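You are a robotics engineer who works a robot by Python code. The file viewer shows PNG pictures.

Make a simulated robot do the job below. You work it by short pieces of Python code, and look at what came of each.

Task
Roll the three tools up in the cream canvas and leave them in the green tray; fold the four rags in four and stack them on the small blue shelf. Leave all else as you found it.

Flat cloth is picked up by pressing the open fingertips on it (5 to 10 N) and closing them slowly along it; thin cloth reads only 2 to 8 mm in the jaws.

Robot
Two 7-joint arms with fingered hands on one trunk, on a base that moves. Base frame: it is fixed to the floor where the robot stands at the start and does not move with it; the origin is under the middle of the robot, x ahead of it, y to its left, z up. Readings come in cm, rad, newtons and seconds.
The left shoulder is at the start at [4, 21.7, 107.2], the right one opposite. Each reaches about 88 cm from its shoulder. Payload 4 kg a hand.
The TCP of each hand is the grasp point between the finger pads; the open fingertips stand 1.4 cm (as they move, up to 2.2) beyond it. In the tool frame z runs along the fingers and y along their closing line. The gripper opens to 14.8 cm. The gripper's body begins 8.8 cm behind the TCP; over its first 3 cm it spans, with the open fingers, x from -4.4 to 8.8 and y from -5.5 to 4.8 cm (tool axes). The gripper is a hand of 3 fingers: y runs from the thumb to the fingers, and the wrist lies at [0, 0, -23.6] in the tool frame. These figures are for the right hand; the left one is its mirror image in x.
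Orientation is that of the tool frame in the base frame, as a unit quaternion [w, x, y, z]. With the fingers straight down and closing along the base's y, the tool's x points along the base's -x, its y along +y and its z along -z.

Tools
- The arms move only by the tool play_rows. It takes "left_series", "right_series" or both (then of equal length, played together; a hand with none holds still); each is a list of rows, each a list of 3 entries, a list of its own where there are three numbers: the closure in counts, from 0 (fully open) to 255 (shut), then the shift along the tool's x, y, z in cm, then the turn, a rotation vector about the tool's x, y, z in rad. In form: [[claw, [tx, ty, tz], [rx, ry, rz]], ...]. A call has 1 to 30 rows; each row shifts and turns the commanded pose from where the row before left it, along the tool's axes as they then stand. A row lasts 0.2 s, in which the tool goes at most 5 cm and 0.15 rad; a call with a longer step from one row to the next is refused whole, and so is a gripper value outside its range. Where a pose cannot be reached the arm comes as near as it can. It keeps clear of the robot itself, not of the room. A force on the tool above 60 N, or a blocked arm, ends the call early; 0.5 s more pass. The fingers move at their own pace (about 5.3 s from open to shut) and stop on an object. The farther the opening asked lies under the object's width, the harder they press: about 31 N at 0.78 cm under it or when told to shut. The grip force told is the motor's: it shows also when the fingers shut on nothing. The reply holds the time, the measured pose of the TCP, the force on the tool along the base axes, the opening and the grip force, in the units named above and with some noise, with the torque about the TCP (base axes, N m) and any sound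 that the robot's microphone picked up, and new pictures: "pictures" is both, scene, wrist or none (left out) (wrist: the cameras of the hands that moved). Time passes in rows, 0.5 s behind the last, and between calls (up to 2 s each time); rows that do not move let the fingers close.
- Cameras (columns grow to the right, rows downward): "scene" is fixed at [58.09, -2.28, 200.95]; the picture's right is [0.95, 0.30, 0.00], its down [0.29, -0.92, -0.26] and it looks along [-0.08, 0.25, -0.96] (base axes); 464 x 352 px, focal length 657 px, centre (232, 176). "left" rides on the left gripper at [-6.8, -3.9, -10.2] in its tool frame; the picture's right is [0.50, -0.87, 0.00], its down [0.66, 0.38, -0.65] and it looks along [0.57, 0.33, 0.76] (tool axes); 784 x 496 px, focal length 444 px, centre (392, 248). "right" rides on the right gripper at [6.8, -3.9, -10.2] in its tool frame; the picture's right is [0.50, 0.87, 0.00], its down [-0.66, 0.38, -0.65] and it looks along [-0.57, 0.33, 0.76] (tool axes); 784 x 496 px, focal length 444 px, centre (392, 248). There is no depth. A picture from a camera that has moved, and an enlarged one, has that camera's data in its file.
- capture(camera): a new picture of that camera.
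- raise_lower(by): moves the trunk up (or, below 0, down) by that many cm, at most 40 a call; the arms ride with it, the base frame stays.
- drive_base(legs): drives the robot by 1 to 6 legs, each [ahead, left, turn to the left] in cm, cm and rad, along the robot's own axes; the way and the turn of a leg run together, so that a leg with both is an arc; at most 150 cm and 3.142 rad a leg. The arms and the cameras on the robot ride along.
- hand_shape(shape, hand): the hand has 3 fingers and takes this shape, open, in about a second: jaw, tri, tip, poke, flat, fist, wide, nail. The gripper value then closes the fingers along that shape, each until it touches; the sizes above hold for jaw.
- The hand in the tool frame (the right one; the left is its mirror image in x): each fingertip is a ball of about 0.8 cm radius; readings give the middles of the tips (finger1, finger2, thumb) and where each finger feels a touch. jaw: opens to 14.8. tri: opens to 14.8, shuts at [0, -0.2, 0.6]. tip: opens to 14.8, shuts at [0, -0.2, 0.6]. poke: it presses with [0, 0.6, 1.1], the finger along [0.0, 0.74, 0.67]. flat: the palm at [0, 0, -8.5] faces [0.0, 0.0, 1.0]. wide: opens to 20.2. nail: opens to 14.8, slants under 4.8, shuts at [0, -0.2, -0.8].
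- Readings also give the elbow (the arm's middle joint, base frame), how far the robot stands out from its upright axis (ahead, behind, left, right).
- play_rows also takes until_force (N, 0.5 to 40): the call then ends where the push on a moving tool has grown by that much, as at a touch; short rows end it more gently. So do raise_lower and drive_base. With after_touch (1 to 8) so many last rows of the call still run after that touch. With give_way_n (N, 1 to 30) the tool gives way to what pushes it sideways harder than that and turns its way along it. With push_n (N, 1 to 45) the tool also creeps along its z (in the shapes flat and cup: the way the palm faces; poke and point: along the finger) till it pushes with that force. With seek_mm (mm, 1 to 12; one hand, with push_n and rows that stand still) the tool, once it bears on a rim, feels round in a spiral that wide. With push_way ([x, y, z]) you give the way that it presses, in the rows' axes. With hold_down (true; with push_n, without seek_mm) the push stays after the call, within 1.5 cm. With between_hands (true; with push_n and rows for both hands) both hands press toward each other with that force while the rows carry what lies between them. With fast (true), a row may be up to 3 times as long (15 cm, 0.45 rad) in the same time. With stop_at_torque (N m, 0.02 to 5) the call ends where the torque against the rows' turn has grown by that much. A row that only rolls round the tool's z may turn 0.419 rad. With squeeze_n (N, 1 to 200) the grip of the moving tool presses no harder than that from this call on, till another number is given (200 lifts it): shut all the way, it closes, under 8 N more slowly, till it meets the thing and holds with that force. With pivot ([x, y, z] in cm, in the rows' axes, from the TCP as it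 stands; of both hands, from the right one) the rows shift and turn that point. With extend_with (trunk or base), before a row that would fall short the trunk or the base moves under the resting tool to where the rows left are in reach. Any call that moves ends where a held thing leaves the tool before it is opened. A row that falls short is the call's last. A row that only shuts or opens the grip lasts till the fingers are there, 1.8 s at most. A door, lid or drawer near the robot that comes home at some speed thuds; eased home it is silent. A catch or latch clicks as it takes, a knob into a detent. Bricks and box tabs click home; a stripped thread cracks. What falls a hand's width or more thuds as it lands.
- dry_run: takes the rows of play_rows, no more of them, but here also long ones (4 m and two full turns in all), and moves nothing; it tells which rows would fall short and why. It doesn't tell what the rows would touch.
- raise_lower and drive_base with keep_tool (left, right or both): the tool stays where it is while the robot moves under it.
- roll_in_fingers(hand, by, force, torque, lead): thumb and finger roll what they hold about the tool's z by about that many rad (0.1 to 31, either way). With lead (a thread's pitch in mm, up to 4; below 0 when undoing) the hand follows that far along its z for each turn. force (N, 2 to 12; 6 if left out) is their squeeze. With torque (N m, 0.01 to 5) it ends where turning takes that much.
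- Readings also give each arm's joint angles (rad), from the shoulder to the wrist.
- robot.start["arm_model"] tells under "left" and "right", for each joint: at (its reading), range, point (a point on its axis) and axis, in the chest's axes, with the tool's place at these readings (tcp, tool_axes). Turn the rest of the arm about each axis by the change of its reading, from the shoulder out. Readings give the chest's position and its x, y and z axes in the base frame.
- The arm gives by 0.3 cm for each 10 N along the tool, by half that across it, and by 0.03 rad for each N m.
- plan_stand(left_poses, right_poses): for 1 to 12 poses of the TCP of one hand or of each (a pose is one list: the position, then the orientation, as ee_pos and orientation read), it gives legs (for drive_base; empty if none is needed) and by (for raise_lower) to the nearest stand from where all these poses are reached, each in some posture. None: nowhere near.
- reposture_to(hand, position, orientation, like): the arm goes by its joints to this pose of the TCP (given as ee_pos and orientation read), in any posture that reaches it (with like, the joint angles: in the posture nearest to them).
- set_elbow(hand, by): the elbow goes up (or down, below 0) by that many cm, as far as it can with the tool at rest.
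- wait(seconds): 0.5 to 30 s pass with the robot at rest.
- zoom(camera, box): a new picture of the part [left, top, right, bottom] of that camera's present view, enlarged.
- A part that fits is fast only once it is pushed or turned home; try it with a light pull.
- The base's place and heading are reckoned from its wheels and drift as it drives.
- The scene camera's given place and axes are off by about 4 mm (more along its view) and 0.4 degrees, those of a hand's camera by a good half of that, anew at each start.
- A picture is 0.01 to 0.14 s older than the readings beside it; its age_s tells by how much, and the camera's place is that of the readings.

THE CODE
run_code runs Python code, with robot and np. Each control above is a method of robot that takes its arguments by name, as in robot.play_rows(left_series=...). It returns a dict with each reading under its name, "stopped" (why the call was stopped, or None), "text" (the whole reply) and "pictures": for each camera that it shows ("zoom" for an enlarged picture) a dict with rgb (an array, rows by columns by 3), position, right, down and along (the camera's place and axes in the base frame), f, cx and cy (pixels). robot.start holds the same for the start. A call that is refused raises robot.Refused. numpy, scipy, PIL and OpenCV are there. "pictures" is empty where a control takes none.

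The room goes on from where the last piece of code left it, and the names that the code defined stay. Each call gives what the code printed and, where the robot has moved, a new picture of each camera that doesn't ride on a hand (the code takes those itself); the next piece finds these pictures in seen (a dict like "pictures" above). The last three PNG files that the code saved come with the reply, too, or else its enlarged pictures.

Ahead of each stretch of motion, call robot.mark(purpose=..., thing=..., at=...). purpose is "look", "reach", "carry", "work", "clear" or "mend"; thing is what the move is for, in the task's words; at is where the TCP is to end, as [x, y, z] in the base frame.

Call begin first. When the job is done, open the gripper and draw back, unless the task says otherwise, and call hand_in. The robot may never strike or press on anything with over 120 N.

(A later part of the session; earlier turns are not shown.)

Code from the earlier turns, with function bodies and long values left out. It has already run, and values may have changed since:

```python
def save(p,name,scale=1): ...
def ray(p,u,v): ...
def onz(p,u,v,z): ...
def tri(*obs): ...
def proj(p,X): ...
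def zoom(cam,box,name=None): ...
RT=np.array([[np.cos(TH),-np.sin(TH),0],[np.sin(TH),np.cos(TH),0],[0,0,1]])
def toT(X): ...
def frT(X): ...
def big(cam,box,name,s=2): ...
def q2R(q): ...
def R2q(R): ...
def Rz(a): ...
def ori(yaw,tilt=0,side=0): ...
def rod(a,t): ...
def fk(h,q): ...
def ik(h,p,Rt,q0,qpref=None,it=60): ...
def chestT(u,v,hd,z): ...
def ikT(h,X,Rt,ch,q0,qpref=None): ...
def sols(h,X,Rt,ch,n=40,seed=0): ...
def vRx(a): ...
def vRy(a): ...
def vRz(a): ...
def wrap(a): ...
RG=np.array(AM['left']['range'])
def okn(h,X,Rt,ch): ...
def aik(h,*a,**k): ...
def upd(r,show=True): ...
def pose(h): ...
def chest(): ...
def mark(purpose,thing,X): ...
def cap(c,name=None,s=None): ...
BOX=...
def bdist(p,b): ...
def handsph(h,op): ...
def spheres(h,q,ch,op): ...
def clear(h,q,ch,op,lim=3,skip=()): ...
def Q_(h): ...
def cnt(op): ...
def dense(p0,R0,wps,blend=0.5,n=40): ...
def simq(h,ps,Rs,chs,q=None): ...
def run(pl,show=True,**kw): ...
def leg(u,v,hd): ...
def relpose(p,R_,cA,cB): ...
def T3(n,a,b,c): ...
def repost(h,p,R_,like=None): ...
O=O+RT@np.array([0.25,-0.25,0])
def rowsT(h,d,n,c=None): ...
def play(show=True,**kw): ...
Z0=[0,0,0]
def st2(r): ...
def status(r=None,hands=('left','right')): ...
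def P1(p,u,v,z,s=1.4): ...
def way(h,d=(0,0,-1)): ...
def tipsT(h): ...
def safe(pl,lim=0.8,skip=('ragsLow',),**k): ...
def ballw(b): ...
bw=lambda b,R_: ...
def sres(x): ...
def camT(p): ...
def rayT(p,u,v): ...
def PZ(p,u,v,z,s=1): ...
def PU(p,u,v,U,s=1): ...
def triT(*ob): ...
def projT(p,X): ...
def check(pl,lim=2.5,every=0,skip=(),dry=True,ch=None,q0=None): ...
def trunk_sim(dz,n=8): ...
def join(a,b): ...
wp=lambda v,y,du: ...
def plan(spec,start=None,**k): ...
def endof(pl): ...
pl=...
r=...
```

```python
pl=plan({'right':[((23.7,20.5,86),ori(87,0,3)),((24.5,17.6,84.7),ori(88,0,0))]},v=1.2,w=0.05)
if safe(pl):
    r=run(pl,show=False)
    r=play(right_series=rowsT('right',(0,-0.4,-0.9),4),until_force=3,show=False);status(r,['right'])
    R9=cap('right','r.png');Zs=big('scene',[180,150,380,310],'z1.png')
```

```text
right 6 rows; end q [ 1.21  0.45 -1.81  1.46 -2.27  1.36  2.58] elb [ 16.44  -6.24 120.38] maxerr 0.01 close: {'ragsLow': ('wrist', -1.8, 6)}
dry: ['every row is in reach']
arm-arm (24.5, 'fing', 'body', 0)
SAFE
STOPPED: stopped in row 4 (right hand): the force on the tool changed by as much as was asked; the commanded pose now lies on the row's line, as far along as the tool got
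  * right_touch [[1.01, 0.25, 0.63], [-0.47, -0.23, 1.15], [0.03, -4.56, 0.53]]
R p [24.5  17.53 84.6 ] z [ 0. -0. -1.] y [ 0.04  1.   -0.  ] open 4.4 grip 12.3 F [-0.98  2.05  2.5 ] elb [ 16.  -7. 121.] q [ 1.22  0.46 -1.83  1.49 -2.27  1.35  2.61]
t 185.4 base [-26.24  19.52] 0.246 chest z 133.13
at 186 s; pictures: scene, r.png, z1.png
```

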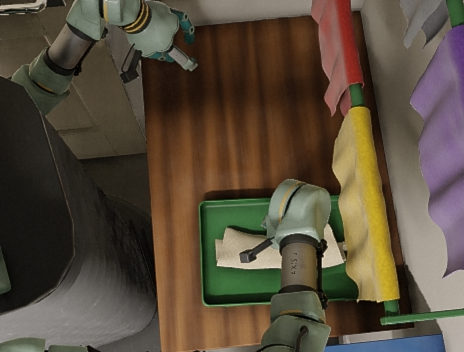

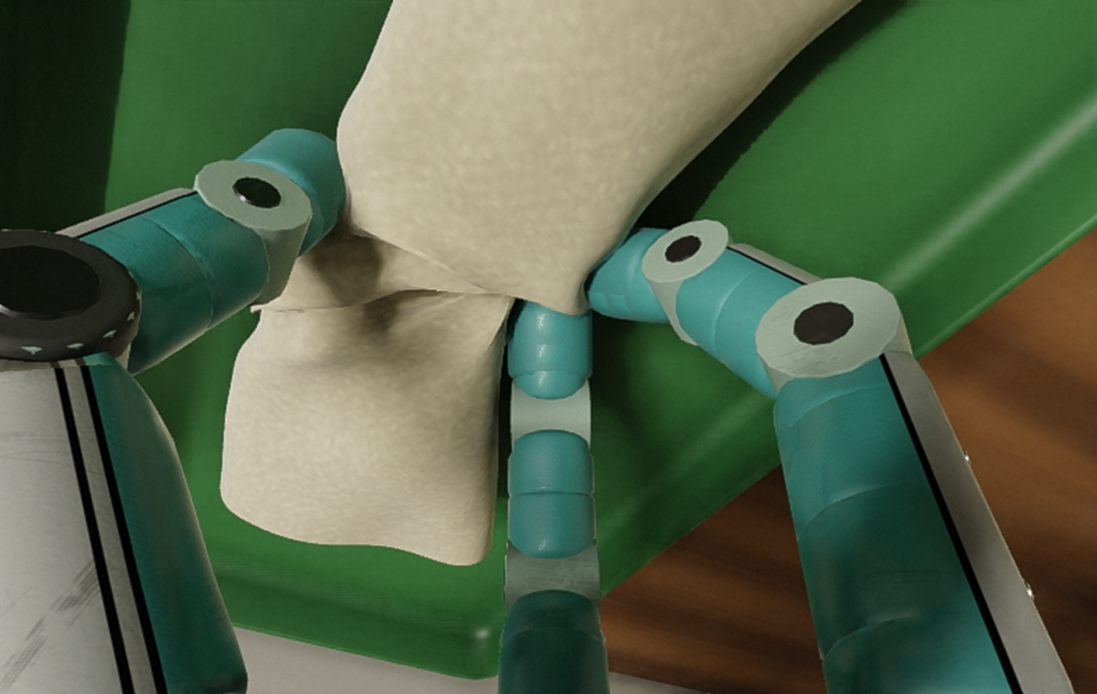

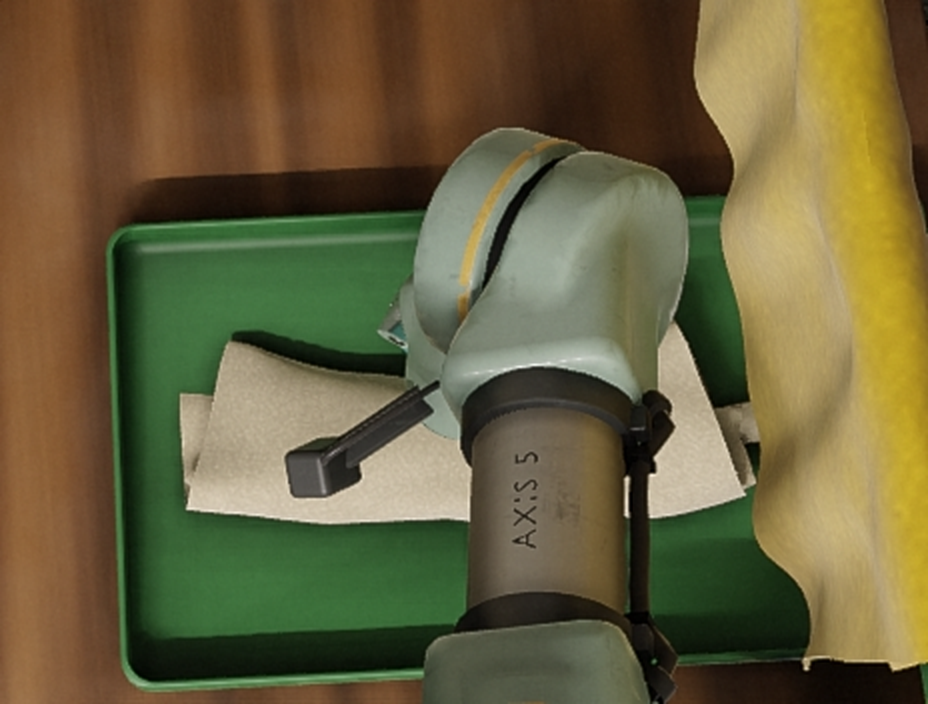

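```python
mark('clear','rolled canvas',(20,17.5,93))
r=play(right_series=[[cnt(10),Z0,Z0]]*2,show=False);status(r,['right'])
R9=cap('right','r.png')
for h,v,y in[('right',34,180),('right',7,180),('right',34,0),('left',52.5,0),('left',24,0)]:
  for tl in(45,70,90):
    Q,E=aik(h,(30.3,v,124.6),ori(y,tl),chest(),q3=np.linspace(-2.5,2.5,26))
    print(h,v,y,tl)
    g=(Q[:,0]<2.2)&(Q[:,1]<1.6)&((Q[:,2]<0.6) if h=='right' else (abs(Q[:,2])<1.1))
    for q,e in list(zip(Q[g],E[g]))[::2]: print('    ',q,e.round(0))
```

```text
* left_mean force [1.05, 0.05, 1.89]
  * right_mean force [-0.85, 0.44, 0.98]
R p [24.51 17.52 84.6 ] z [ 0. -0. -1.] y [ 0.04  1.   -0.  ] open 9.98 grip 0.1 F [-0.57  0.46  0.6 ] elb [ 16.  -7. 121.] q [ 1.22  0.46 -1.83  1.49 -2.27  1.35  2.61]
t 187.2 base [-26.24  19.52] 0.246 chest z 133.13
right 34 180 45
     [ 2.19  0.01 -2.1   1.7  -2.21  1.47  1.53] [ 12.   9. 153.]
     [ 1.88  0.12 -1.7   1.7  -2.7   2.    1.15] [ 17.   6. 144.]
     [ 2.04  0.08 -1.9   1.7   1.77 -1.74 -0.72] [ 15.   7. 149.]
     [ 1.72  0.12 -1.5   1.7   1.77 -2.26 -0.62] [ 18.   6. 139.]
right 34 180 70
     [ 1.68  0.08 -1.7   1.89  2.63  2.54  0.87] [ 18.   8. 137.]
     [ 0.95 -0.13 -0.9   1.89  1.63  2.58 -0.22] [ 10.  13. 114.]
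     [ 2.04 -0.05 -2.1   1.89  1.51 -2.01 -0.2 ] [ 14.  11. 148.]
     [ 1.68  0.08 -1.7   1.89  1.52 -2.54 -0.24] [ 18.   8. 137.]
     [ 0.95 -0.13 -0.9   1.89  0.58 -2.58 -1.26] [ 10.  13. 114.]
right 34 180 90
     [ 1.8  -0.06 -2.1   1.89  2.38  2.69  1.08] [ 16.  12. 140.]
     [ 1.06  0.04 -1.3   1.89  1.62  2.45  0.24] [ 14.   8. 116.]
     [ 0.7  -0.14 -0.9   1.89  1.64  1.88  0.2 ] [  4.  12. 107.]
     [ 2.15 -0.37 -2.5   1.89  1.51 -2.06  0.27] [  8.  21. 149.]
     [ 1.8  -0.06 -2.1   1.89  1.51 -2.69  0.22] [ 16.  12. 140.]
     [ 1.06  0.04 -1.3   1.89  0.37 -2.45 -1.01] [ 14.   8. 116.]
     [ 0.7  -0.14 -0.9   1.89 -0.31 -1.88 -1.74] [  4.  12. 107.]
right 7 180 45
     [ 2.08  0.87 -1.9   2.29 -2.62  1.77  1.14] [ 11. -21. 145.]
     [ 1.77  0.9  -1.5   2.29 -2.83  2.07  0.86] [ 13. -21. 138.]
     [ 1.92  0.9  -1.7   2.29  1.66 -1.92 -0.9 ] [ 12. -21. 141.]
     [ 1.61  0.88 -1.3   2.29  1.78 -2.24 -0.85] [ 13. -20. 135.]
     [ 1.31  0.78 -0.9   2.29  2.02 -2.7  -0.68] [ 15. -17. 128.]
right 7 180 70
right 7 180 90
right 34 0 45
     [ 2.19  0.01 -2.1   1.7  -2.21  1.47 -1.62] [ 12.   9. 153.]
     [ 1.88  0.12 -1.7   1.7  -2.7   2.   -1.99] [ 17.   6. 144.]
     [ 2.04  0.08 -1.9   1.7   1.77 -1.74  2.42] [ 15.   7. 149.]
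     [ 1.72  0.12 -1.5   1.7   1.77 -2.26  2.52] [ 18.   6. 139.]
right 34 0 70
     [ 1.68  0.08 -1.7   1.89  2.63  2.54 -2.27] [ 18.   8. 137.]
     [ 0.95 -0.13 -0.9   1.89  1.63  2.58  2.92] [ 10.  13. 114.]
     [ 2.04 -0.05 -2.1   1.89  1.51 -2.01  2.94] [ 14.  11. 148.]
     [ 1.68  0.08 -1.7   1.89  1.52 -2.54  2.9 ] [ 18.   8. 137.]
     [ 0.95 -0.13 -0.9   1.89  0.58 -2.58  1.88] [ 10.  13. 114.]
right 34 0 90
     [ 1.8  -0.06 -2.1   1.89  2.38  2.69 -2.06] [ 16.  12. 140.]
     [ 1.06  0.04 -1.3   1.89  1.62  2.45 -2.9 ] [ 14.   8. 116.]
     [ 0.7  -0.14 -0.9   1.89  1.64  1.88 -2.94] [  4.  12. 107.]
     [ 2.15 -0.37 -2.5   1.89  1.51 -2.06 -2.87] [  8.  21. 149.]
     [ 1.8  -0.06 -2.1   1.89  1.51 -2.69 -2.92] [ 16.  12. 140.]
     [ 1.06  0.04 -1.3   1.89  0.37 -2.45  2.13] [ 14.   8. 116.]
     [ 0.7  -0.14 -0.9   1.89 -0.31 -1.88  1.4 ] [  4.  12. 107.]
left 52.5 0 45
     [ 1.44  0.75 -1.1   1.87 -2.65  1.7  -2.86] [ -5.  70. 131.]
     [ 0.99  0.13 -0.1   1.87  2.3   2.75  2.01] [  2.  53. 116.]
     [ 1.31  0.68 -0.9   1.87  1.53 -1.86  1.3 ] [ -4.  69. 127.]
     [ 1.1   0.47 -0.5   1.87  1.54 -2.25  1.28] [ -1.  63. 120.]
     [ 0.99  0.13 -0.1   1.87  1.55 -2.75  1.26] [  2.  53. 116.]
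left 52.5 0 70
     [ 0.71 -0.02  0.1   2.11  2.74  1.99  2.32] [ -2.  47. 107.]
     [ 1.21  0.87 -1.1   2.11  0.82 -1.31  1.41] [-10.  72. 125.]
     [ 0.94  0.72 -0.7   2.11  0.9  -1.48  1.18] [ -9.  69. 118.]
     [ 0.75  0.42 -0.3   2.11  0.95 -1.72  0.89] [ -7.  61. 111.]
     [ 0.71 -0.02  0.1   2.11  0.91 -1.99  0.49] [ -2.  47. 107.]
left 52.5 0 90
     [ 0.99  0.88 -1.1   2.13  2.69  1.06 -2.09] [-13.  72. 120.]
     [ 0.99  0.88 -1.1   2.13  0.12 -1.06  1.62] [-13.  72. 120.]
     [ 0.72  0.73 -0.7   2.13  0.26 -1.03  1.23] [-13.  68. 113.]
     [ 0.53  0.44 -0.3   2.13  0.48 -1.07  0.7 ] [-12.  60. 106.]
     [ 0.48 -0.01  0.1   2.13  0.72 -1.27  0.12] [ -9.  46. 102.]
left 24 0 45
     [ 1.1  -0.22 -0.7   1.78  2.1   2.81  2.56] [  6.  39. 119.]
     [ 1.25 -0.07 -0.9   1.78  1.51 -2.57  1.97] [  7.  45. 123.]
left 24 0 70
     [ 1.11  0.03 -1.1   2.02  2.4   2.17 -2.89] [  5.  48. 118.]
     [ 1.11  0.03 -1.1   2.02  0.78 -2.17  1.77] [  5.  48. 118.]
     [ 0.74 -0.27 -0.7   2.02  0.38 -2.04  1.1 ] [ -1.  36. 109.]
left 24 0 90
     [ 0.84  0.04 -1.1   2.04  2.14  1.7  -2.72] [ -0.  47. 110.]
     [ 0.84  0.04 -1.1   2.04  0.03 -1.7   1.46] [ -0.  47. 110.]
     [ 0.47 -0.26 -0.7   2.04 -0.19 -1.31  0.76] [ -8.  35. 103.]
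at 187 s; pictures: scene, r.png
```

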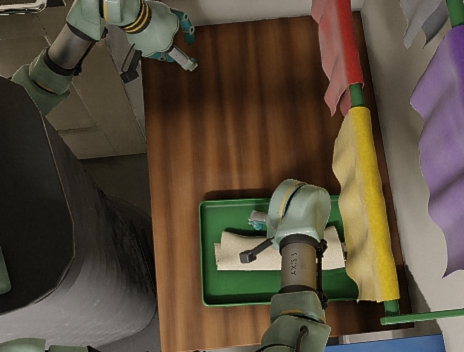

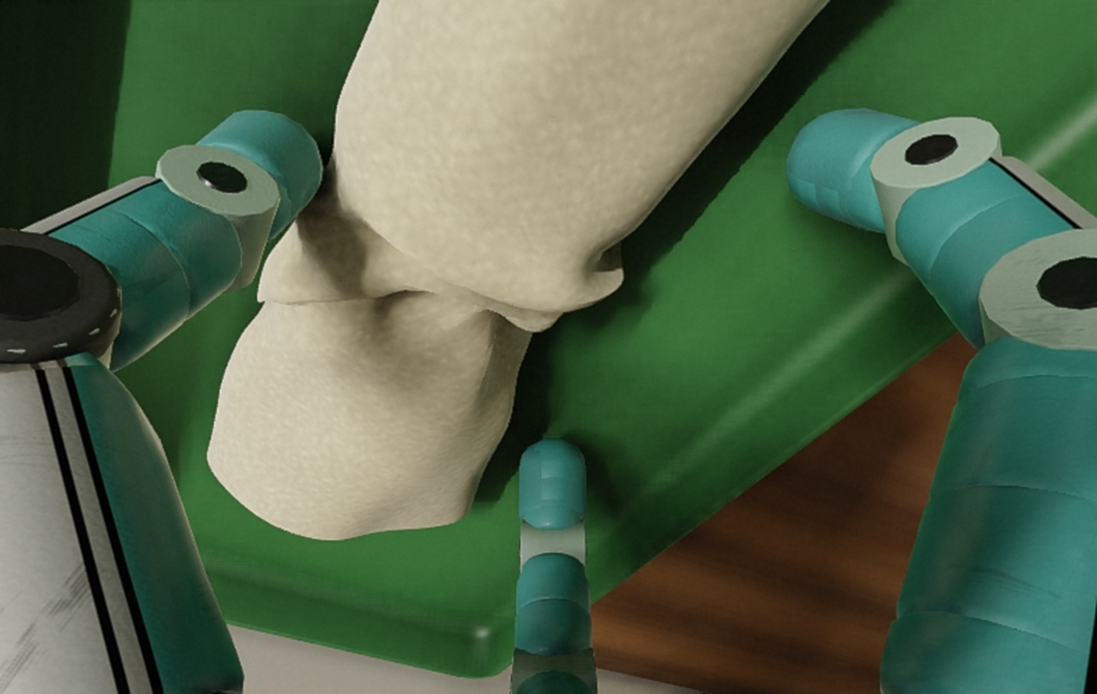

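```python
status()
Sx=cap('scene');cc=chest()
for z in(80,90,100,110):
    print(z,[(cc[1].T@(PZ(Sx,u,v,z)-cc[0]))[:2].round(1).tolist() for u,v in[(27,80),(68,195),(75,250),(45,292)]])
def okset(h,X,R_,ch,br,fam):
    Q,E=aik(h,X,R_,ch,q3=np.linspace(-2.5,2.5,51),mar=0.08)
    g=(Q[:,5]*br>0)&(Q[:,0]<2.3)&(Q[:,1]<1.6)
    g&=(Q[:,2]<-1.2) if fam=='out' else (abs(Q[:,2])<1.25)
    if h=='left': g&=(E[:,1]<49)
    Ec=(E-ch[0])@ch[1];g&=(abs(Ec[:,1])>20)|(Ec[:,0]>24)
    return int(g.sum())
def cyc(v,vt):
    return [((30.3,v,124.6),55),((30.3,v,124.6),75),((38,v,143),65),((38,v,143),85),((15,v,120),65),((20,v,138),75),((26,vt,98),45),((12,vt,84.5),40)]
for st in[(-26.2,19.5,0.246),(-33,19.5,0.246),(-33,21,0.12),(-37,21,0.12),(-37,19.5,0.2)]:
    ch=chestT(*st,133);print(st)
    for h,y,br,fam,vs in[('left',0,1,'dn',(52.5,24)),('left',0,-1,'dn',(52.5,24)),('right',180,1,'out',(34,7)),('right',180,-1,'out',(34,7)),('right',180,-1,'dn',(34,7)),('right',180,1,'dn',(34,7))]:
        vt=52 if h=='left' else 33
        ex=[((19.5,53,83.5),ori(90)),((19.5,42,95),ori(90,15)),((19.5,31,84.5),ori(90,10))] if h=='left' else [((19.5,33,83.5),ori(90)),((13,36,83.5),ori(180)),((28,-14,112),ori(180,35)),((28,-14,99),ori(180,35))]
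        print('  ',h,br,fam,[[okset(h,X,ori(y,t),ch,br,fam) for X,t in cyc(v,vt)] for v in vs],[okset(h,X,R_,ch,br,fam) for X,R_ in ex])
```

```text
L p [ 9.03 52.4  91.95] z [ 0.42 -0.   -0.91] y [0.91 0.   0.42] open 3.47 grip 0.1 F [ 1.01 -0.43  1.8 ] elb [-21.  41.  97.] q [ 0.09 -0.06  0.22  2.23  2.32  2.45  1.79]
R p [24.51 17.52 84.6 ] z [ 0. -0. -1.] y [ 0.04  1.   -0.  ] open 9.98 grip 0.1 F [-0.57  0.46  0.6 ] elb [ 16.  -7. 121.] q [ 1.22  0.46 -1.83  1.49 -2.27  1.35  2.61]
t 187.2 base [-26.24  19.52] 0.246 chest z 133.13
80 [[11.8, 34.1], [13.1, 8.6], [11.5, -1.9], [4.3, -7.5]]
90 [[13.5, 28.8], [14.7, 5.4], [13.2, -4.3], [6.6, -9.4]]
100 [[15.2, 23.5], [16.3, 2.2], [14.9, -6.6], [8.9, -11.3]]
110 [[16.9, 18.1], [17.8, -1.0], [16.6, -8.9], [11.2, -13.1]]
(-26.2, 19.5, 0.246)
   left 1 dn [[3, 1, 4, 2, 0, 0, 0, 0], [3, 1, 0, 3, 0, 0, 0, 0]] [7, 2, 1]
   left -1 dn [[3, 3, 4, 3, 0, 0, 1, 3], [5, 5, 7, 6, 0, 0, 1, 3]] [7, 1, 2]
   right 1 out [[6, 5, 4, 3, 0, 0, 5, 7], [0, 0, 2, 0, 0, 0, 5, 7]] [11, 10, 11, 0]
   right -1 out [[10, 9, 8, 9, 1, 2, 12, 11], [10, 0, 6, 8, 0, 0, 12, 11]] [12, 12, 11, 12]
   right -1 dn [[0, 6, 8, 8, 0, 0, 4, 0], [4, 0, 8, 15, 0, 0, 4, 0]] [7, 4, 17, 22]
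   right 1 dn [[0, 6, 7, 8, 0, 0, 4, 0], [2, 0, 3, 14, 0, 0, 4, 0]] [2, 1, 15, 8]
(-33, 19.5, 0.246)
   left 1 dn [[4, 0, 6, 1, 3, 3, 2, 0], [1, 4, 0, 3, 2, 3, 2, 0]] [12, 5, 4]
   left -1 dn [[4, 4, 6, 5, 3, 3, 4, 3], [7, 7, 7, 7, 4, 5, 4, 3]] [12, 5, 10]
   right 1 out [[6, 5, 6, 3, 1, 1, 4, 6], [2, 8, 5, 0, 0, 0, 4, 6]] [12, 11, 12, 12]
   right -1 out [[12, 12, 10, 11, 4, 4, 12, 12], [11, 12, 8, 9, 0, 0, 12, 12]] [12, 12, 12, 12]
   right -1 dn [[8, 7, 9, 9, 0, 0, 7, 0], [12, 15, 17, 15, 0, 0, 7, 0]] [11, 8, 18, 22]
   right 1 dn [[8, 7, 7, 9, 0, 0, 7, 0], [7, 15, 11, 13, 0, 0, 7, 0]] [4, 3, 16, 16]
(-33, 21, 0.12)
   left 1 dn [[5, 3, 6, 3, 0, 0, 2, 0], [3, 3, 0, 3, 2, 1, 2, 0]] [10, 5, 3]
   left -1 dn [[5, 5, 6, 5, 0, 0, 2, 2], [7, 7, 9, 9, 2, 2, 2, 2]] [10, 5, 7]
   right 1 out [[7, 6, 7, 3, 1, 1, 5, 5], [5, 4, 6, 0, 0, 0, 5, 5]] [12, 11, 12, 12]
   right -1 out [[12, 12, 10, 11, 4, 5, 12, 11], [12, 12, 8, 10, 0, 0, 12, 11]] [12, 12, 12, 12]
   right -1 dn [[7, 6, 7, 7, 0, 0, 6, 0], [15, 14, 16, 15, 0, 0, 6, 0]] [8, 6, 21, 21]
   right 1 dn [[7, 6, 4, 7, 0, 0, 6, 0], [10, 14, 9, 10, 0, 0, 6, 0]] [1, 1, 18, 16]
(-37, 21, 0.12)
   left 1 dn [[5, 2, 8, 3, 4, 4, 4, 0], [1, 5, 0, 4, 3, 4, 4, 0]] [13, 6, 5]
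   left -1 dn [[5, 5, 8, 6, 4, 4, 6, 2], [8, 8, 9, 9, 6, 6, 6, 2]] [13, 6, 12]
   right 1 out [[7, 5, 10, 3, 3, 4, 4, 4], [7, 1, 8, 0, 0, 0, 4, 4]] [0, 12, 12, 12]
   right -1 out [[12, 12, 12, 12, 7, 8, 12, 12], [12, 12, 9, 11, 0, 8, 12, 12]] [0, 12, 12, 12]
   right -1 dn [[7, 7, 7, 8, 2, 3, 8, 0], [15, 14, 17, 15, 0, 7, 8, 0]] [0, 5, 22, 21]
   right 1 dn [[6, 7, 2, 8, 2, 3, 8, 0], [9, 15, 10, 10, 0, 6, 8, 0]] [0, 0, 18, 16]
(-37, 19.5, 0.2)
   left 1 dn [[5, 0, 7, 0, 3, 3, 4, 0], [1, 5, 0, 3, 2, 3, 4, 0]] [14, 6, 4]
   left -1 dn [[5, 5, 8, 6, 3, 3, 6, 2], [8, 7, 8, 8, 6, 6, 6, 2]] [16, 6, 11]
   right 1 out [[7, 5, 9, 4, 3, 3, 3, 4], [5, 3, 7, 0, 0, 0, 3, 4]] [0, 12, 12, 12]
   right -1 out [[12, 12, 12, 12, 7, 7, 12, 12], [12, 12, 9, 11, 0, 8, 12, 12]] [0, 12, 12, 12]
   right -1 dn [[8, 7, 9, 9, 1, 2, 8, 0], [16, 15, 17, 15, 0, 5, 8, 0]] [0, 7, 22, 22]
   right 1 dn [[7, 7, 5, 9, 1, 2, 8, 0], [10, 15, 10, 12, 0, 5, 8, 0]] [0, 1, 19, 17]
at 187 s; pictures: none, as the robot has not moved
```

```python
mark('clear','rolled canvas',(16,21,103))
pl=plan({'right':[((23.8,17.6,89),ori(88,3)),((16,21,103),ori(100,5),cnt(4.2))]},v=3,w=0.1)
if safe(pl):
    r=run(pl,show=False);status(r,['right'])
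    R9=cap('right','r.png');Zq=zoom('right',[150,0,560,330],'z1.png')
```

```text
right 8 rows; end q [ 1.57  0.46 -1.8   2.07 -2.27  1.67  2.77] elb [ 18.84  -5.84 132.42] maxerr 0.01 close: {'ragsLow': ('wrist', -1.7, 0)}
dry: ['every row is in reach']
arm-arm (23.0, 'cam', 'fing', 8)
SAFE
R p [ 16.02  20.93 103.02] z [ 0.08 -0.   -1.  ] y [-0.17  0.98 -0.02] open 4.09 grip 0.0 F [0.69 0.36 0.5 ] elb [ 19.  -6. 133.] q [ 1.57  0.46 -1.8   2.09 -2.28  1.68  2.78]
t 189.4 base [-26.25  19.52] 0.246 chest z 133.12
at 189 s; pictures: scene, r.png, z1.png
```

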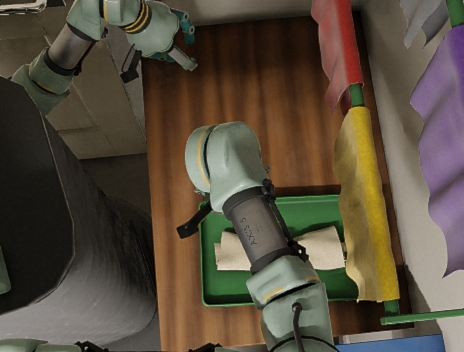

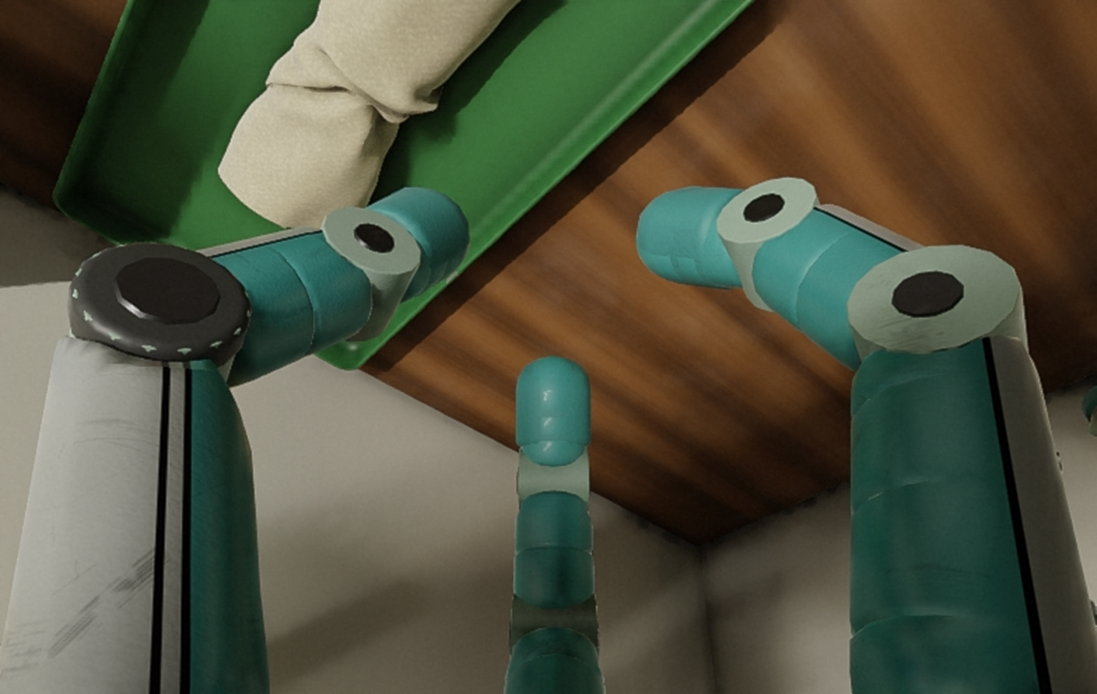

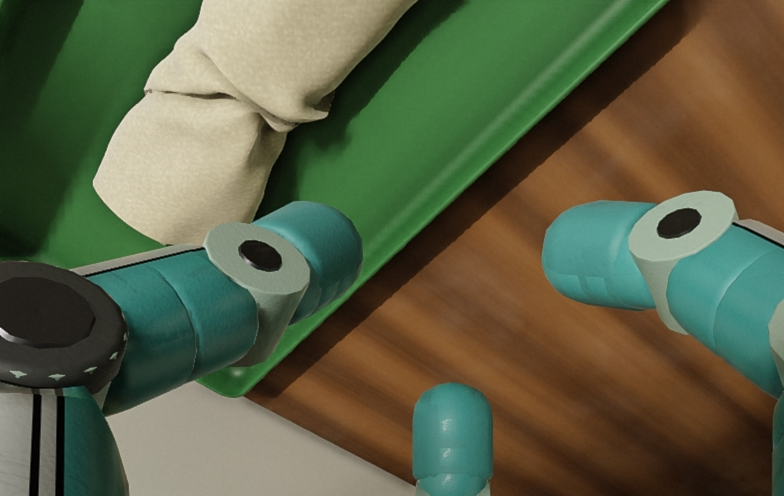

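```python
def jpath(h,qa,qb,ch,op,qo=None,n=21,verbose=False):
    worst={};P_=[];aa=99;o='left' if h=='right' else 'right'
    So=spheres(o,Q_(o) if qo is None else qo,ch,4)
    for t in np.linspace(0,1,n):
        q=qa*(1-t)+qb*t;s=spheres(h,q,ch,op);P_.append(s[3])
        for k,v in clear(h,q,ch,op,4).items():
            if k not in worst or v[1]<worst[k][1]: worst[k]=(*v,round(t,2))
        aa=min(aa,(np.linalg.norm(s[0][:,None]-So[0][None],axis=2)-s[1][:,None]-So[1][None]).min())
        if verbose: print('   ',round(t,2),s[3],s[4][:,2])
    P_=np.array(P_);d=P_[-1]-P_[0];tt=np.clip((P_-P_[0])@d/(d@d),0,1);dev=np.linalg.norm(P_-P_[0]-tt[:,None]*d,axis=1).max()
    return round(dev,1),round(aa,1),worst
cN=chestT(-34.5,19.5,0.22,133.1)
for X,tl in[((22,52.5,129.5),58),((19,48,130),62),((17,46,126),65)]:
    Q,E=aik('left',X,ori(0,tl),cN,q3=np.linspace(-.6,.6,13));g=(Q[:,5]<0)&(E[:,1]<50)
    print('L',X,tl)
    for q,e in zip(Q[g],E[g]): print('  ',q,e.round(0),jpath('left',Q_('left'),q,cN,3.5))
for X,tl in[((22,34,129.5),58),((19,30,130),62)]:
    Q,E=aik('right',X,ori(180,tl),cN,q3=np.linspace(-2.2,-1.0,7));g=(Q[:,5]<0)&(Q[:,1]<1.5)
    print('R',X,tl)
    for q,e in zip(Q[g],E[g]): print('  ',q,e.round(0),jpath('right',Q_('right'),q,cN,4))
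```

```text
L (22, 52.5, 129.5) 58
   [ 0.97 -0.01  0.1   2.    1.27 -2.62  0.94] [ -5.  48. 115.] (np.float64(22.5), np.float64(14.7), {'handle': ('body', 2.1, np.float64(0.0)), 'wallL': ('tip', -13.1, np.float64(0.25))})
   [ 0.99 -0.12  0.2   2.    1.2  -2.67  0.83] [ -4.  45. 116.] (np.float64(23.2), np.float64(14.3), {'handle': ('body', 2.1, np.float64(0.0)), 'wallL': ('tip', -13.4, np.float64(0.25))})
   [ 1.01 -0.22  0.3   2.    1.09 -2.67  0.69] [ -3.  42. 117.] (np.float64(24.2), np.float64(11.1), {'handle': ('body', 2.1, np.float64(0.0)), 'wallL': ('tip', -13.9, np.float64(0.25))})
   [ 1.05 -0.31  0.4   2.    0.96 -2.64  0.53] [ -3.  39. 118.] (np.float64(25.4), np.float64(8.4), {'handle': ('body', 2.1, np.float64(0.0)), 'wallL': ('tip', -14.3, np.float64(0.25))})
L (19, 48, 130) 62
   [ 0.91 -0.04  0.    2.19  1.36 -2.75  1.16] [ -5.  47. 113.] (np.float64(23.3), np.float64(9.2), {'handle': ('body', 2.1, np.float64(0.0)), 'wallL': ('tip', -11.5, np.float64(0.25))})
   [ 0.92 -0.16  0.1   2.19  1.3  -2.81  1.04] [ -5.  43. 114.] (np.float64(23.7), np.float64(10.3), {'handle': ('body', 2.1, np.float64(0.0)), 'wallL': ('tip', -11.8, np.float64(0.25))})
   [ 0.94 -0.28  0.2   2.19  1.18 -2.8   0.88] [ -4.  39. 115.] (np.float64(24.7), np.float64(9.1), {'handle': ('body', 2.1, np.float64(0.0)), 'wallL': ('tip', -12.2, np.float64(0.25))})
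L (17, 46, 126) 65
   [ 0.75  0.01 -0.1   2.33  1.16 -2.49  1.05] [ -9.  47. 109.] (np.float64(24.9), np.float64(6.9), {'handle': ('elbow', 1.7, np.float64(0.9)), 'wallL': ('tip', -11.1, np.float64(0.25))})
   [ 0.74 -0.12  0.    2.33  1.11 -2.54  0.91] [ -9.  43. 109.] (np.float64(25.5), np.float64(7.4), {'handle': ('body', 2.1, np.float64(0.0)), 'wallL': ('tip', -11.4, np.float64(0.25))})
   [ 0.75 -0.25  0.1   2.33  1.03 -2.56  0.75] [ -8.  39. 109.] (np.float64(26.2), np.float64(7.8), {'handle': ('body', 2.1, np.float64(0.0)), 'wallL': ('tip', -11.6, np.float64(0.25))})
   [ 0.76 -0.37  0.2   2.33  0.94 -2.54  0.58] [ -8.  35. 111.] (np.float64(27.0), np.float64(8.5), {'handle': ('body', 2.1, np.float64(0.0)), 'wallL': ('tip', -11.9, np.float64(0.25))})
R (22, 34, 129.5) 58
   [ 2.34 -0.09 -2.2   1.77  1.67 -1.44 -0.61] [ -1.  11. 157.] (np.float64(26.8), np.float64(4.4), {})
   [ 2.18  0.01 -2.    1.77  1.67 -1.73 -0.58] [  3.   8. 153.] (np.float64(26.9), np.float64(5.0), {})
   [ 2.01  0.07 -1.8   1.77  1.67 -2.   -0.55] [  6.   7. 148.] (np.float64(27.0), np.float64(5.1), {})
   [ 1.84  0.09 -1.6   1.77  1.68 -2.28 -0.52] [  8.   7. 143.] (np.float64(27.5), np.float64(5.3), {})
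   [ 1.67  0.08 -1.4   1.77  1.71 -2.57 -0.47] [  9.   7. 137.] (np.float64(28.1), np.float64(4.8), {})
R (19, 30, 130) 62
   [ 2.4  -0.03 -2.2   2.01  1.63 -1.55 -0.39] [ -2.   8. 159.] (np.float64(28.1), np.float64(4.6), {})
   [ 2.22  0.07 -2.    2.01  1.68 -1.87 -0.36] [  3.   6. 154.] (np.float64(28.2), np.float64(5.2), {})
   [ 2.03  0.14 -1.8   2.01  1.74 -2.18 -0.32] [  6.   4. 149.] (np.float64(28.1), np.float64(5.4), {})
   [ 1.85  0.16 -1.6   2.01  1.83 -2.52 -0.24] [  9.   4. 143.] (np.float64(28.5), np.float64(5.5), {})
at 189 s; pictures: none, as the robot has not moved
```

```python
def minclear(h,qa,qb,ch,op,n=13):
    m=99;P_=[]
    for t in np.linspace(0,1,n):
        C,Rr,N,p,R_=spheres(h,qa*(1-t)+qb*t,ch,op);P_.append(p)
        if t==0: continue
        for k,b in BOX.items():
            d=bdist(C,b)-Rr
            if k=='handle': d=d+1.5
            m=min(m,d.min())
    P_=np.array(P_);d=P_[-1]-P_[0];tt=np.clip((P_-P_[0])@d/(d@d),0,1)
    return m,np.linalg.norm(P_-P_[0]-tt[:,None]*d,axis=1).max(),np.linalg.norm(np.diff(P_,axis=0),axis=1).sum()
FL=(np.array([18,49,126.]),ori(0,82))
Q,E=aik('left',*FL,cN,q3=np.linspace(-.6,.6,25));g=(Q[:,5]<0);qF=Q[g][np.argmin(abs(E[g][:,1]-44))];print(qF)
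qA=Q_('left');rng=np.random.default_rng(0);res=[]
for i in range(250):
    qB=np.r_[qA[:4]+(qF[:4]-qA[:4])*rng.uniform(0,0.8)+rng.normal(0,[.08,.06,.15,.15]),rng.uniform(2.4,2.8),rng.uniform(0.1,0.9),rng.uniform(0.5,1.5)]
    if qB[1]<-0.15: continue
    a=minclear('left',qA,qB,cN,3.5);b=minclear('left',qB,qF,cN,3.5)
    res.append((min(a[0],b[0]),max(a[1],b[1]),a[2]+b[2],qB))
res=[x for x in res if x[1]<17];res.sort(key=lambda x:-min(x[0],3.5)*10+x[2])
for x in res[:5]: print(np.array(x[:3]),x[3],spheres('left',x[3],cN,3)[3])
qBL,qFL=res[0][3],qF
FR=(np.array([19,31,129.]),ori(180,70))
Q,E=aik('right',*FR,cN,q3=np.linspace(-2.2,-1.0,25));g=(Q[:,5]<0)&(Q[:,1]<1.5);qFR=Q[g][np.argmin(abs(Q[g][:,2]+1.9))];print(qFR)
qA=Q_('right');res=[]
for i in range(150):
    qB=np.r_[qA[:4]+(qFR[:4]-qA[:4])*rng.uniform(0,0.8)+rng.normal(0,[.15,.12,.1,.15]),rng.uniform(-1.5,0.8),rng.uniform(-0.5,0.5),rng.uniform(0.5,1.5)]
    a=minclear('right',qA,qB,cN,4);b=minclear('right',qB,qFR,cN,4);aa=min(jpath('right',qA,qB,cN,4,qFL,7)[1],jpath('right',qB,qFR,cN,4,qFL,9)[1])
    res.append((min(a[0],b[0],aa-1),max(a[1],b[1]),a[2]+b[2],qB))
res=[x for x in res if x[1]<17];res.sort(key=lambda x:-min(x[0],3.5)*10+x[2])
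for x in res[:5]: print(np.array(x[:3]),x[3],spheres('right',x[3],cN,3)[3])
qBR=res[0][3]
print(jpath('left',Q_('left'),qBL,cN,3.5),jpath('left',qBL,qFL,cN,3.5))
```

```text
[ 0.54 -0.09  0.1   2.34  0.79 -1.78  0.36]
[  3.46  13.39 109.68] [ 0.22 -0.09 -0.19  2.52  2.67  0.49  1.32] [  5.61  45.24 139.22]
[-0.38 16.3  84.11] [-0.06 -0.13  0.08  2.22  2.6   0.79  1.18] [  9.84  57.69 107.81]
[-0.48 16.2  84.17] [ 0.02 -0.1   0.03  2.08  2.74  0.36  0.65] [ 14.82  54.2  113.83]
[  2.91  14.1  127.69] [ 0.59 -0.11 -0.19  2.4   2.69  0.55  0.52] [  7.07  44.41 151.44]
[  2.43  14.68 123.53] [ 0.46 -0.12 -0.11  2.59  2.58  0.86  0.81] [  4.33  50.09 145.62]
[ 2.02  0.06 -1.9   2.03  1.67 -2.28 -0.14]
[ 3.5  13.49 71.31] [ 1.43  0.55 -1.96  1.94  0.09  0.1   0.52] [  4.15  37.09 108.85]
[ 1.2  12.67 63.04] [ 1.72  0.64 -1.83  2.06 -0.1  -0.1   0.98] [ 10.31  37.17 127.13]
[ 2.   11.91 76.92] [ 1.34  0.54 -1.94  1.92 -0.02  0.45  0.62] [ -3.72  36.11 109.26]
[ 1.   10.96 68.26] [ 1.73  0.53 -1.84  1.75 -0.71 -0.31  1.24] [ 24.1   39.26 132.21]
[ 0.   11.9  66.84] [ 1.46  0.61 -1.82  2.05 -0.21  0.08  1.31] [  3.18  37.45 116.89]
(np.float64(10.9), np.float64(14.1), {'handle': ('body', 2.1, np.float64(0.0)), 'wallL': ('tip', 3.5, np.float64(0.4))}) (np.float64(13.4), np.float64(7.9), {})
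at 189 s; pictures: none, as the robot has not moved
```

```python
def optmid(h,qA,qF,q0,ch,qo=None,it=350,need=3.2):
    def cost(qB):
        if np.any(qB<RG[:,0]+0.05) or np.any(qB>RG[:,1]-0.05) or qB[1]<-0.1: return 1e4,None
        a=minclear(h,qA,qB,ch,3.5,9);b=minclear(h,qB,qF,ch,3.5,9);m=min(a[0],b[0]);dv=max(a[1],b[1])
        if qo is not None: m=min(m,min(jpath(h,qA,qB,ch,4,qo,4)[1],jpath(h,qB,qF,ch,4,qo,7)[1])-1)
        return a[2]+b[2]+25*max(0,need-m)+10*max(0,dv-16),(m,dv,a[2]+b[2])
    rng=np.random.default_rng(1);best=np.array(q0,float);bc,bi=cost(best)
    for i in range(it):
        s=0.25*(1-i/it)+0.03;c=best+rng.normal(0,1,7)*s*np.array([.5,.3,.5,.7,1,1,1.5])*(rng.random(7)<0.6);cc_,ii=cost(c)
        if cc_<bc: best,bc,bi=c,cc_,ii
    return best,np.array(bi)
qBL,i_=optmid('left',Q_('left'),qFL,[0.15,-0.08,-0.2,1.7,2.75,0.4,1.1],cN);print(qBL,i_)
print(jpath('left',Q_('left'),qBL,cN,3.5,n=7,verbose=True),jpath('left',qBL,qFL,cN,3.5,n=7,verbose=True))
qBR,i_=optmid('right',Q_('right'),qFR,qBR,cN,qo=qFL,it=150);print(qBR,i_)
print(jpath('right',Q_('right'),qBR,cN,4,qFL,n=7,verbose=True),jpath('right',qBR,qFR,cN,4,qFL,n=7,verbose=True))
```

```text
[-0.32 -0.08 -0.15  2.04  2.65  0.24  1.31] [ 3.2  15.88 73.99]
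    0.0 [ 1.03 51.65 92.34] [ 0.43 -0.01 -0.9 ]
    0.17 [ 1.51 54.47 90.61] [ 0.46  0.19 -0.87]
    0.33 [ 2.97 55.9  90.39] [ 0.55  0.33 -0.77]
    0.5 [ 4.96 55.48 91.32] [ 0.68  0.4  -0.62]
    0.67 [ 6.81 53.1  93.1 ] [ 0.81  0.39 -0.44]
    0.83 [ 7.85 48.95 95.51] [ 0.92  0.31 -0.24]
    1.0 [ 7.48 43.5  98.38] [ 0.98  0.18 -0.04]
    0.0 [ 7.48 43.5  98.38] [ 0.98  0.18 -0.04]
    0.17 [  9.91  43.64 112.99] [0.91 0.09 0.4 ]
    0.33 [  9.76  39.31 122.87] [ 0.77 -0.18  0.61]
    0.5 [ 10.38  34.63 126.59] [ 0.7  -0.45  0.55]
    0.67 [ 13.32  33.78 126.28] [ 0.78 -0.55  0.31]
    0.83 [ 17.04  38.89 125.39] [ 0.92 -0.38  0.05]
    1.0 [ 18.08  48.92 126.12] [ 0.99  0.   -0.13]
(np.float64(5.6), np.float64(16.5), {'handle': ('body', 1.8, np.float64(0.17)), 'wallL': ('tip', 3.4, np.float64(0.5))}) (np.float64(15.5), np.float64(6.6), {})
[ 1.59  0.92 -1.82  2.11 -0.66  0.2   1.1 ] [ 3.45  8.32 53.49]
    0.0 [  7.36  19.98 103.44] [ 0.09  0.   -1.  ]
    0.17 [  4.    20.88 103.73] [-0.11  0.14 -0.98]
    0.33 [  1.38  22.59 105.57] [-0.27  0.32 -0.91]
    0.5 [  0.34  24.73 108.76] [-0.35  0.53 -0.77]
    0.67 [  1.46  26.65 112.8 ] [-0.34  0.72 -0.6 ]
    0.83 [  4.87  27.57 116.96] [-0.22  0.88 -0.43]
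    1.0 [ 10.16  26.77 120.44] [-0.01  0.96 -0.28]
    0.0 [ 10.16  26.77 120.44] [-0.01  0.96 -0.28]
    0.17 [ 14.88  32.07 125.93] [ 0.21  0.97 -0.15]
    0.33 [ 19.22  35.07 128.21] [ 0.44  0.88 -0.15]
    0.5 [ 22.03  35.93 127.94] [ 0.65  0.72 -0.25]
    0.67 [ 22.76  34.84 126.92] [ 0.79  0.49 -0.36]
    0.83 [ 21.6   32.62 127.08] [ 0.89  0.22 -0.41]
    1.0 [ 19.17  30.86 129.36] [ 0.94  0.   -0.34]
(np.float64(8.3), np.float64(10.6), {}) (np.float64(6.0), np.float64(7.7), {'ragsLow': ('tip', 3.5, np.float64(0.67))})
at 189 s; pictures: none, as the robot has not moved
```

```python
mark('reach','red rag',(18,49,126))
r=upd(robot.drive_base(legs=[leg(-34.5,19.2,0.22)]))
def fkT(h,q):
    s=spheres(h,q,chest(),4);return s[3],s[4]
a=jpath('left',Q_('left'),qBL,chest(),3.5);b=jpath('left',qBL,qFL,chest(),3.5);print(a,b)
Sx=cap('scene');Zs=big('scene',[180,170,380,320],'z1.png');R9=cap('right','r.png')
```

```text
L p [ 1.88 51.18 91.87] z [ 0.42 -0.01 -0.91] y [ 0.91 -0.02  0.42] open 3.47 grip 0.0 F [-0.58  0.68  2.1 ] elb [-29.  41.  97.] q [ 0.09 -0.06  0.22  2.23  2.32  2.45  1.8 ]
R p [  8.01  19.53 102.88] z [ 0.08 -0.   -1.  ] y [-0.15  0.99 -0.02] open 4.09 grip 0.0 F [ 0.5 -0.1  1.2] elb [ 10.  -7. 132.] q [ 1.57  0.46 -1.8   2.08 -2.28  1.67  2.78]
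t 191.4 base [-34.57  18.61] 0.212 chest z 133.13
(np.float64(5.6), np.float64(16.4), {'handle': ('body', 2.5, np.float64(0.05)), 'wallL': ('tip', 3.8, np.float64(0.4))}) (np.float64(16.1), np.float64(5.9), {})
at 191 s; pictures: scene, z1.png, r.png
```

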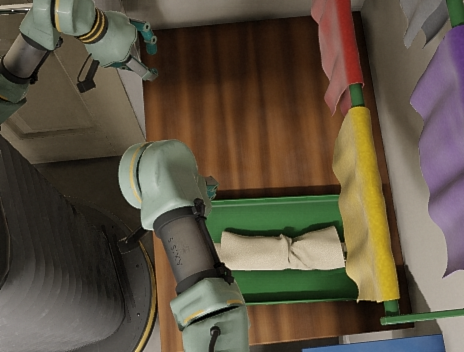

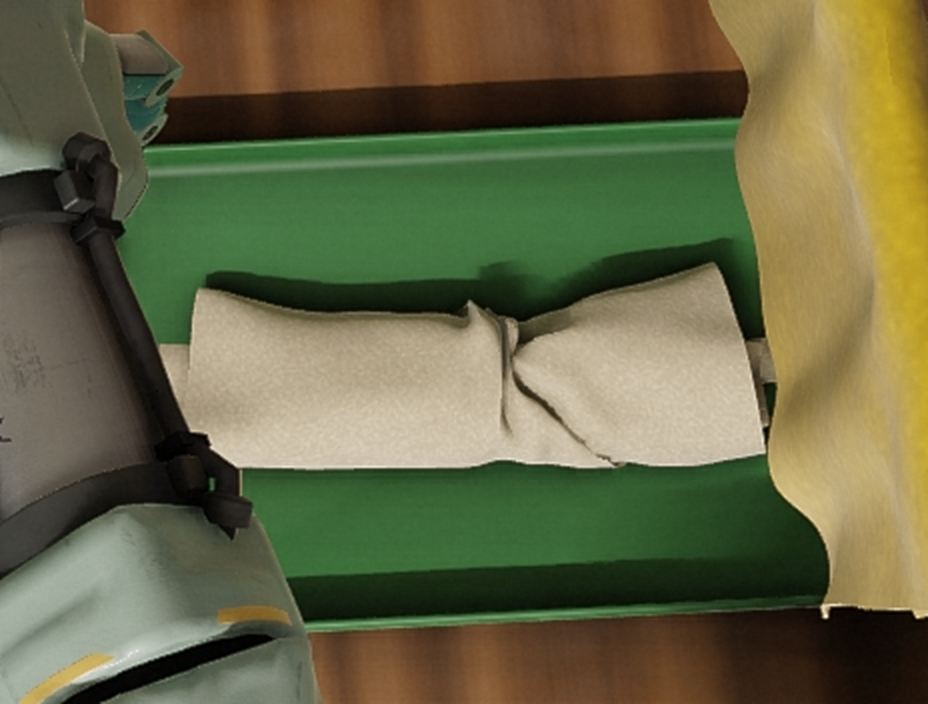

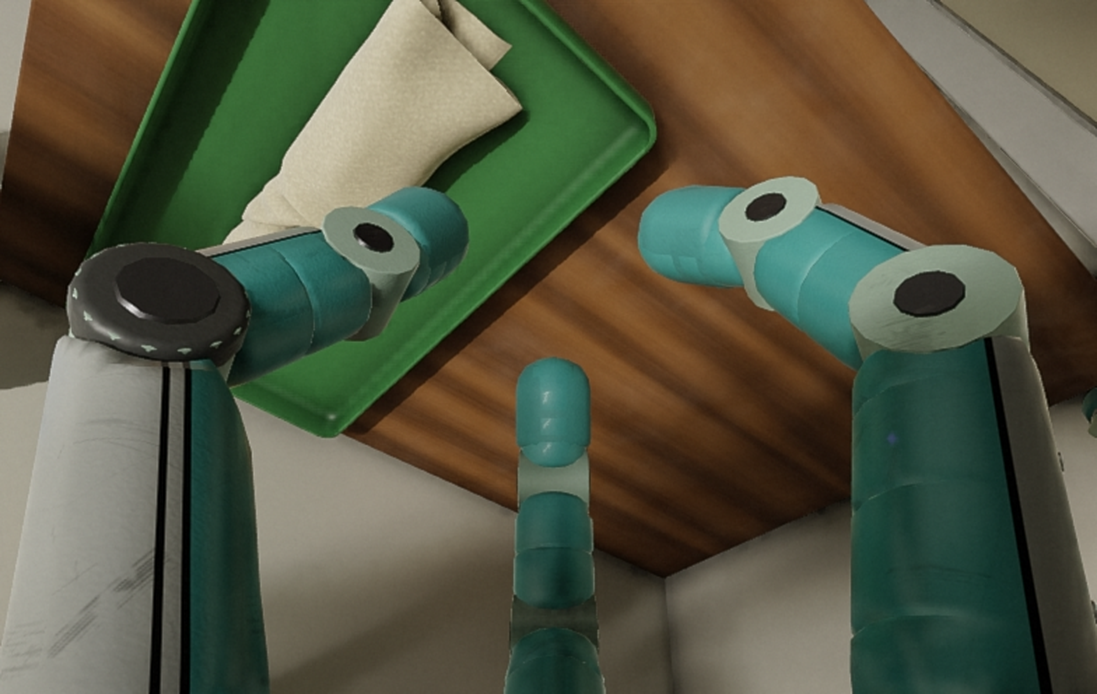

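```python
print(PZ(R9,665,577,82.05,1.4),PZ(R9,655,135,84.6,1.4),PZ(R9,331,436,84.5,1.4),'edge',PZ(R9,866,3,82.05,1.4),PZ(R9,1095,280,82.05,1.4),PZ(R9,3,180,82.05,1.4))
r=repost('left',*fkT('left',qBL),like=qBL)
```

```text
[44.07 62.26 82.05] [ 9.25 25.61 84.6 ] [41.87 23.93 84.5 ] edge [-0.11 29.34 82.05] [-0.07 52.71 82.05] [35.67 -0.03 82.05]
Traceback (most recent call last):
  File "code99", line 3, in <module>
    r=repost('left',*fkT('left',qBL),like=qBL)
  File "code25", line 4, in repost
    return upd(robot.reposture_to(hand=h,position=[float(x) for x in frT(p)],orientation=R2q(RT@R_),**kw))
               ~~~~~~~~~~~~~~~~~~^^^^^^^^^^^^^^^^^^^^^^^^^^^^^^^^^^^^^^^^^^^^^^^^^^^^^^^^^^^^^^^^^^^^^^^^
Refused: it found no way there; nothing moved
at 191 s; pictures: scene
```

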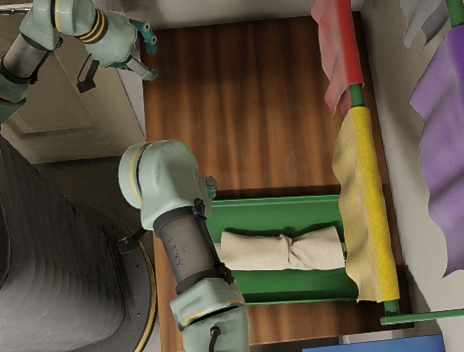

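```python
O=O+RT@np.array([-0.3,-0.05,0])
def torso(C,Rr,ch):
    L_=(C-ch[0])@ch[1];d=bdist(L_,([-7,-8,-80],[10,8,-26]))-8-Rr;return d
_minclear=minclear
def minclear(h,qa,qb,ch,op,n=13):
    m,dv,ln=_minclear(h,qa,qb,ch,op,n)
    for t in np.linspace(0,1,5)[1:]:
        C,Rr,N,_,_=spheres(h,qa*(1-t)+qb*t,ch,op);m=min(m,torso(C,Rr,ch)[:14].min()+3.5)
    return m,dv,ln
C,Rr,N,_,_=spheres('left',Q_('left'),chest(),3);print(dict(zip(N,torso(C,Rr,chest()).round(1))))
C,Rr,N,_,_=spheres('left',qBL,chest(),3);print(list(zip(N,torso(C,Rr,chest()).round(1)))[8:])
RG0=RG.copy();RG=RG.copy();RG[0,0]=-0.1;RG[1,0]=-0.07
qBL,i_=optmid('left',Q_('left'),qFL,[0.15,0.03,-0.2,1.9,2.75,0.4,1.1],chest(),it=450);RG=RG0;print(qBL,i_)
print(jpath('left',Q_('left'),qBL,chest(),3.5,n=7,verbose=True),jpath('left',qBL,qFL,chest(),3.5,n=7,verbose=True))
C,Rr,N,_,_=spheres('left',qBL,chest(),3);print(list(zip(N,torso(C,Rr,chest()).round(1)))[8:])
```

```text
{'tip': np.float64(25.2), 'fing': np.float64(22.4), 'body': np.float64(17.6), 'wrist': np.float64(15.3), 'cam': np.float64(14.5), 'fore': np.float64(10.6), 'elbow': np.float64(-3.2), 'upper': np.float64(-1.2)}
[('wrist', np.float64(0.8)), ('cam', np.float64(18.4)), ('fore', np.float64(-3.5)), ('fore', np.float64(-4.2)), ('fore', np.float64(-3.1)), ('elbow', np.float64(-5.2)), ('upper', np.float64(15.4)), ('upper', np.float64(5.0)), ('upper', np.float64(-2.4))]
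[-0.05  0.14 -0.25  1.83  2.79  0.29  0.46] [ 1.77 15.89 79.33]
    0.0 [ 1.86 51.14 92.14] [ 0.43 -0.01 -0.9 ]
    0.17 [ 4.11 54.6  91.19] [ 0.47  0.18 -0.86]
    0.33 [ 7.38 56.53 91.51] [ 0.58  0.31 -0.76]
    0.5 [11.02 56.43 92.68] [ 0.71  0.35 -0.6 ]
    0.67 [14.25 54.24 94.28] [ 0.85  0.32 -0.43]
    0.83 [16.34 50.24 95.98] [ 0.95  0.2  -0.24]
    1.0 [16.7  45.02 97.54] [ 1.    0.03 -0.05]
    0.0 [16.7  45.02 97.54] [ 1.    0.03 -0.05]
    0.17 [ 17.7   43.98 113.57] [ 0.92 -0.05  0.39]
    0.33 [ 15.38  39.2  124.06] [ 0.74 -0.29  0.6 ]
    0.5 [ 14.1   34.3  127.89] [ 0.66 -0.53  0.53]
    0.67 [ 15.83  33.27 127.45] [ 0.74 -0.6   0.3 ]
    0.83 [ 18.81  38.27 126.16] [ 0.91 -0.42  0.05]
    1.0 [ 19.07  48.28 125.82] [ 0.99 -0.01 -0.14]
(np.float64(8.5), np.float64(18.7), {'handle': ('body', 2.9, np.float64(0.0)), 'wallL': ('fing', 2.2, np.float64(0.5))}) (np.float64(15.4), np.float64(7.3), {'handle': ('elbow', 3.4, np.float64(0.17))})
[('wrist', np.float64(10.5)), ('cam', np.float64(28.6)), ('fore', np.float64(3.5)), ('fore', np.float64(3.8)), ('fore', np.float64(6.8)), ('elbow', np.float64(2.7)), ('upper', np.float64(15.4)), ('upper', np.float64(6.6)), ('upper', np.float64(2.6))]
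at 191 s; pictures: none, as the robot has not moved
```

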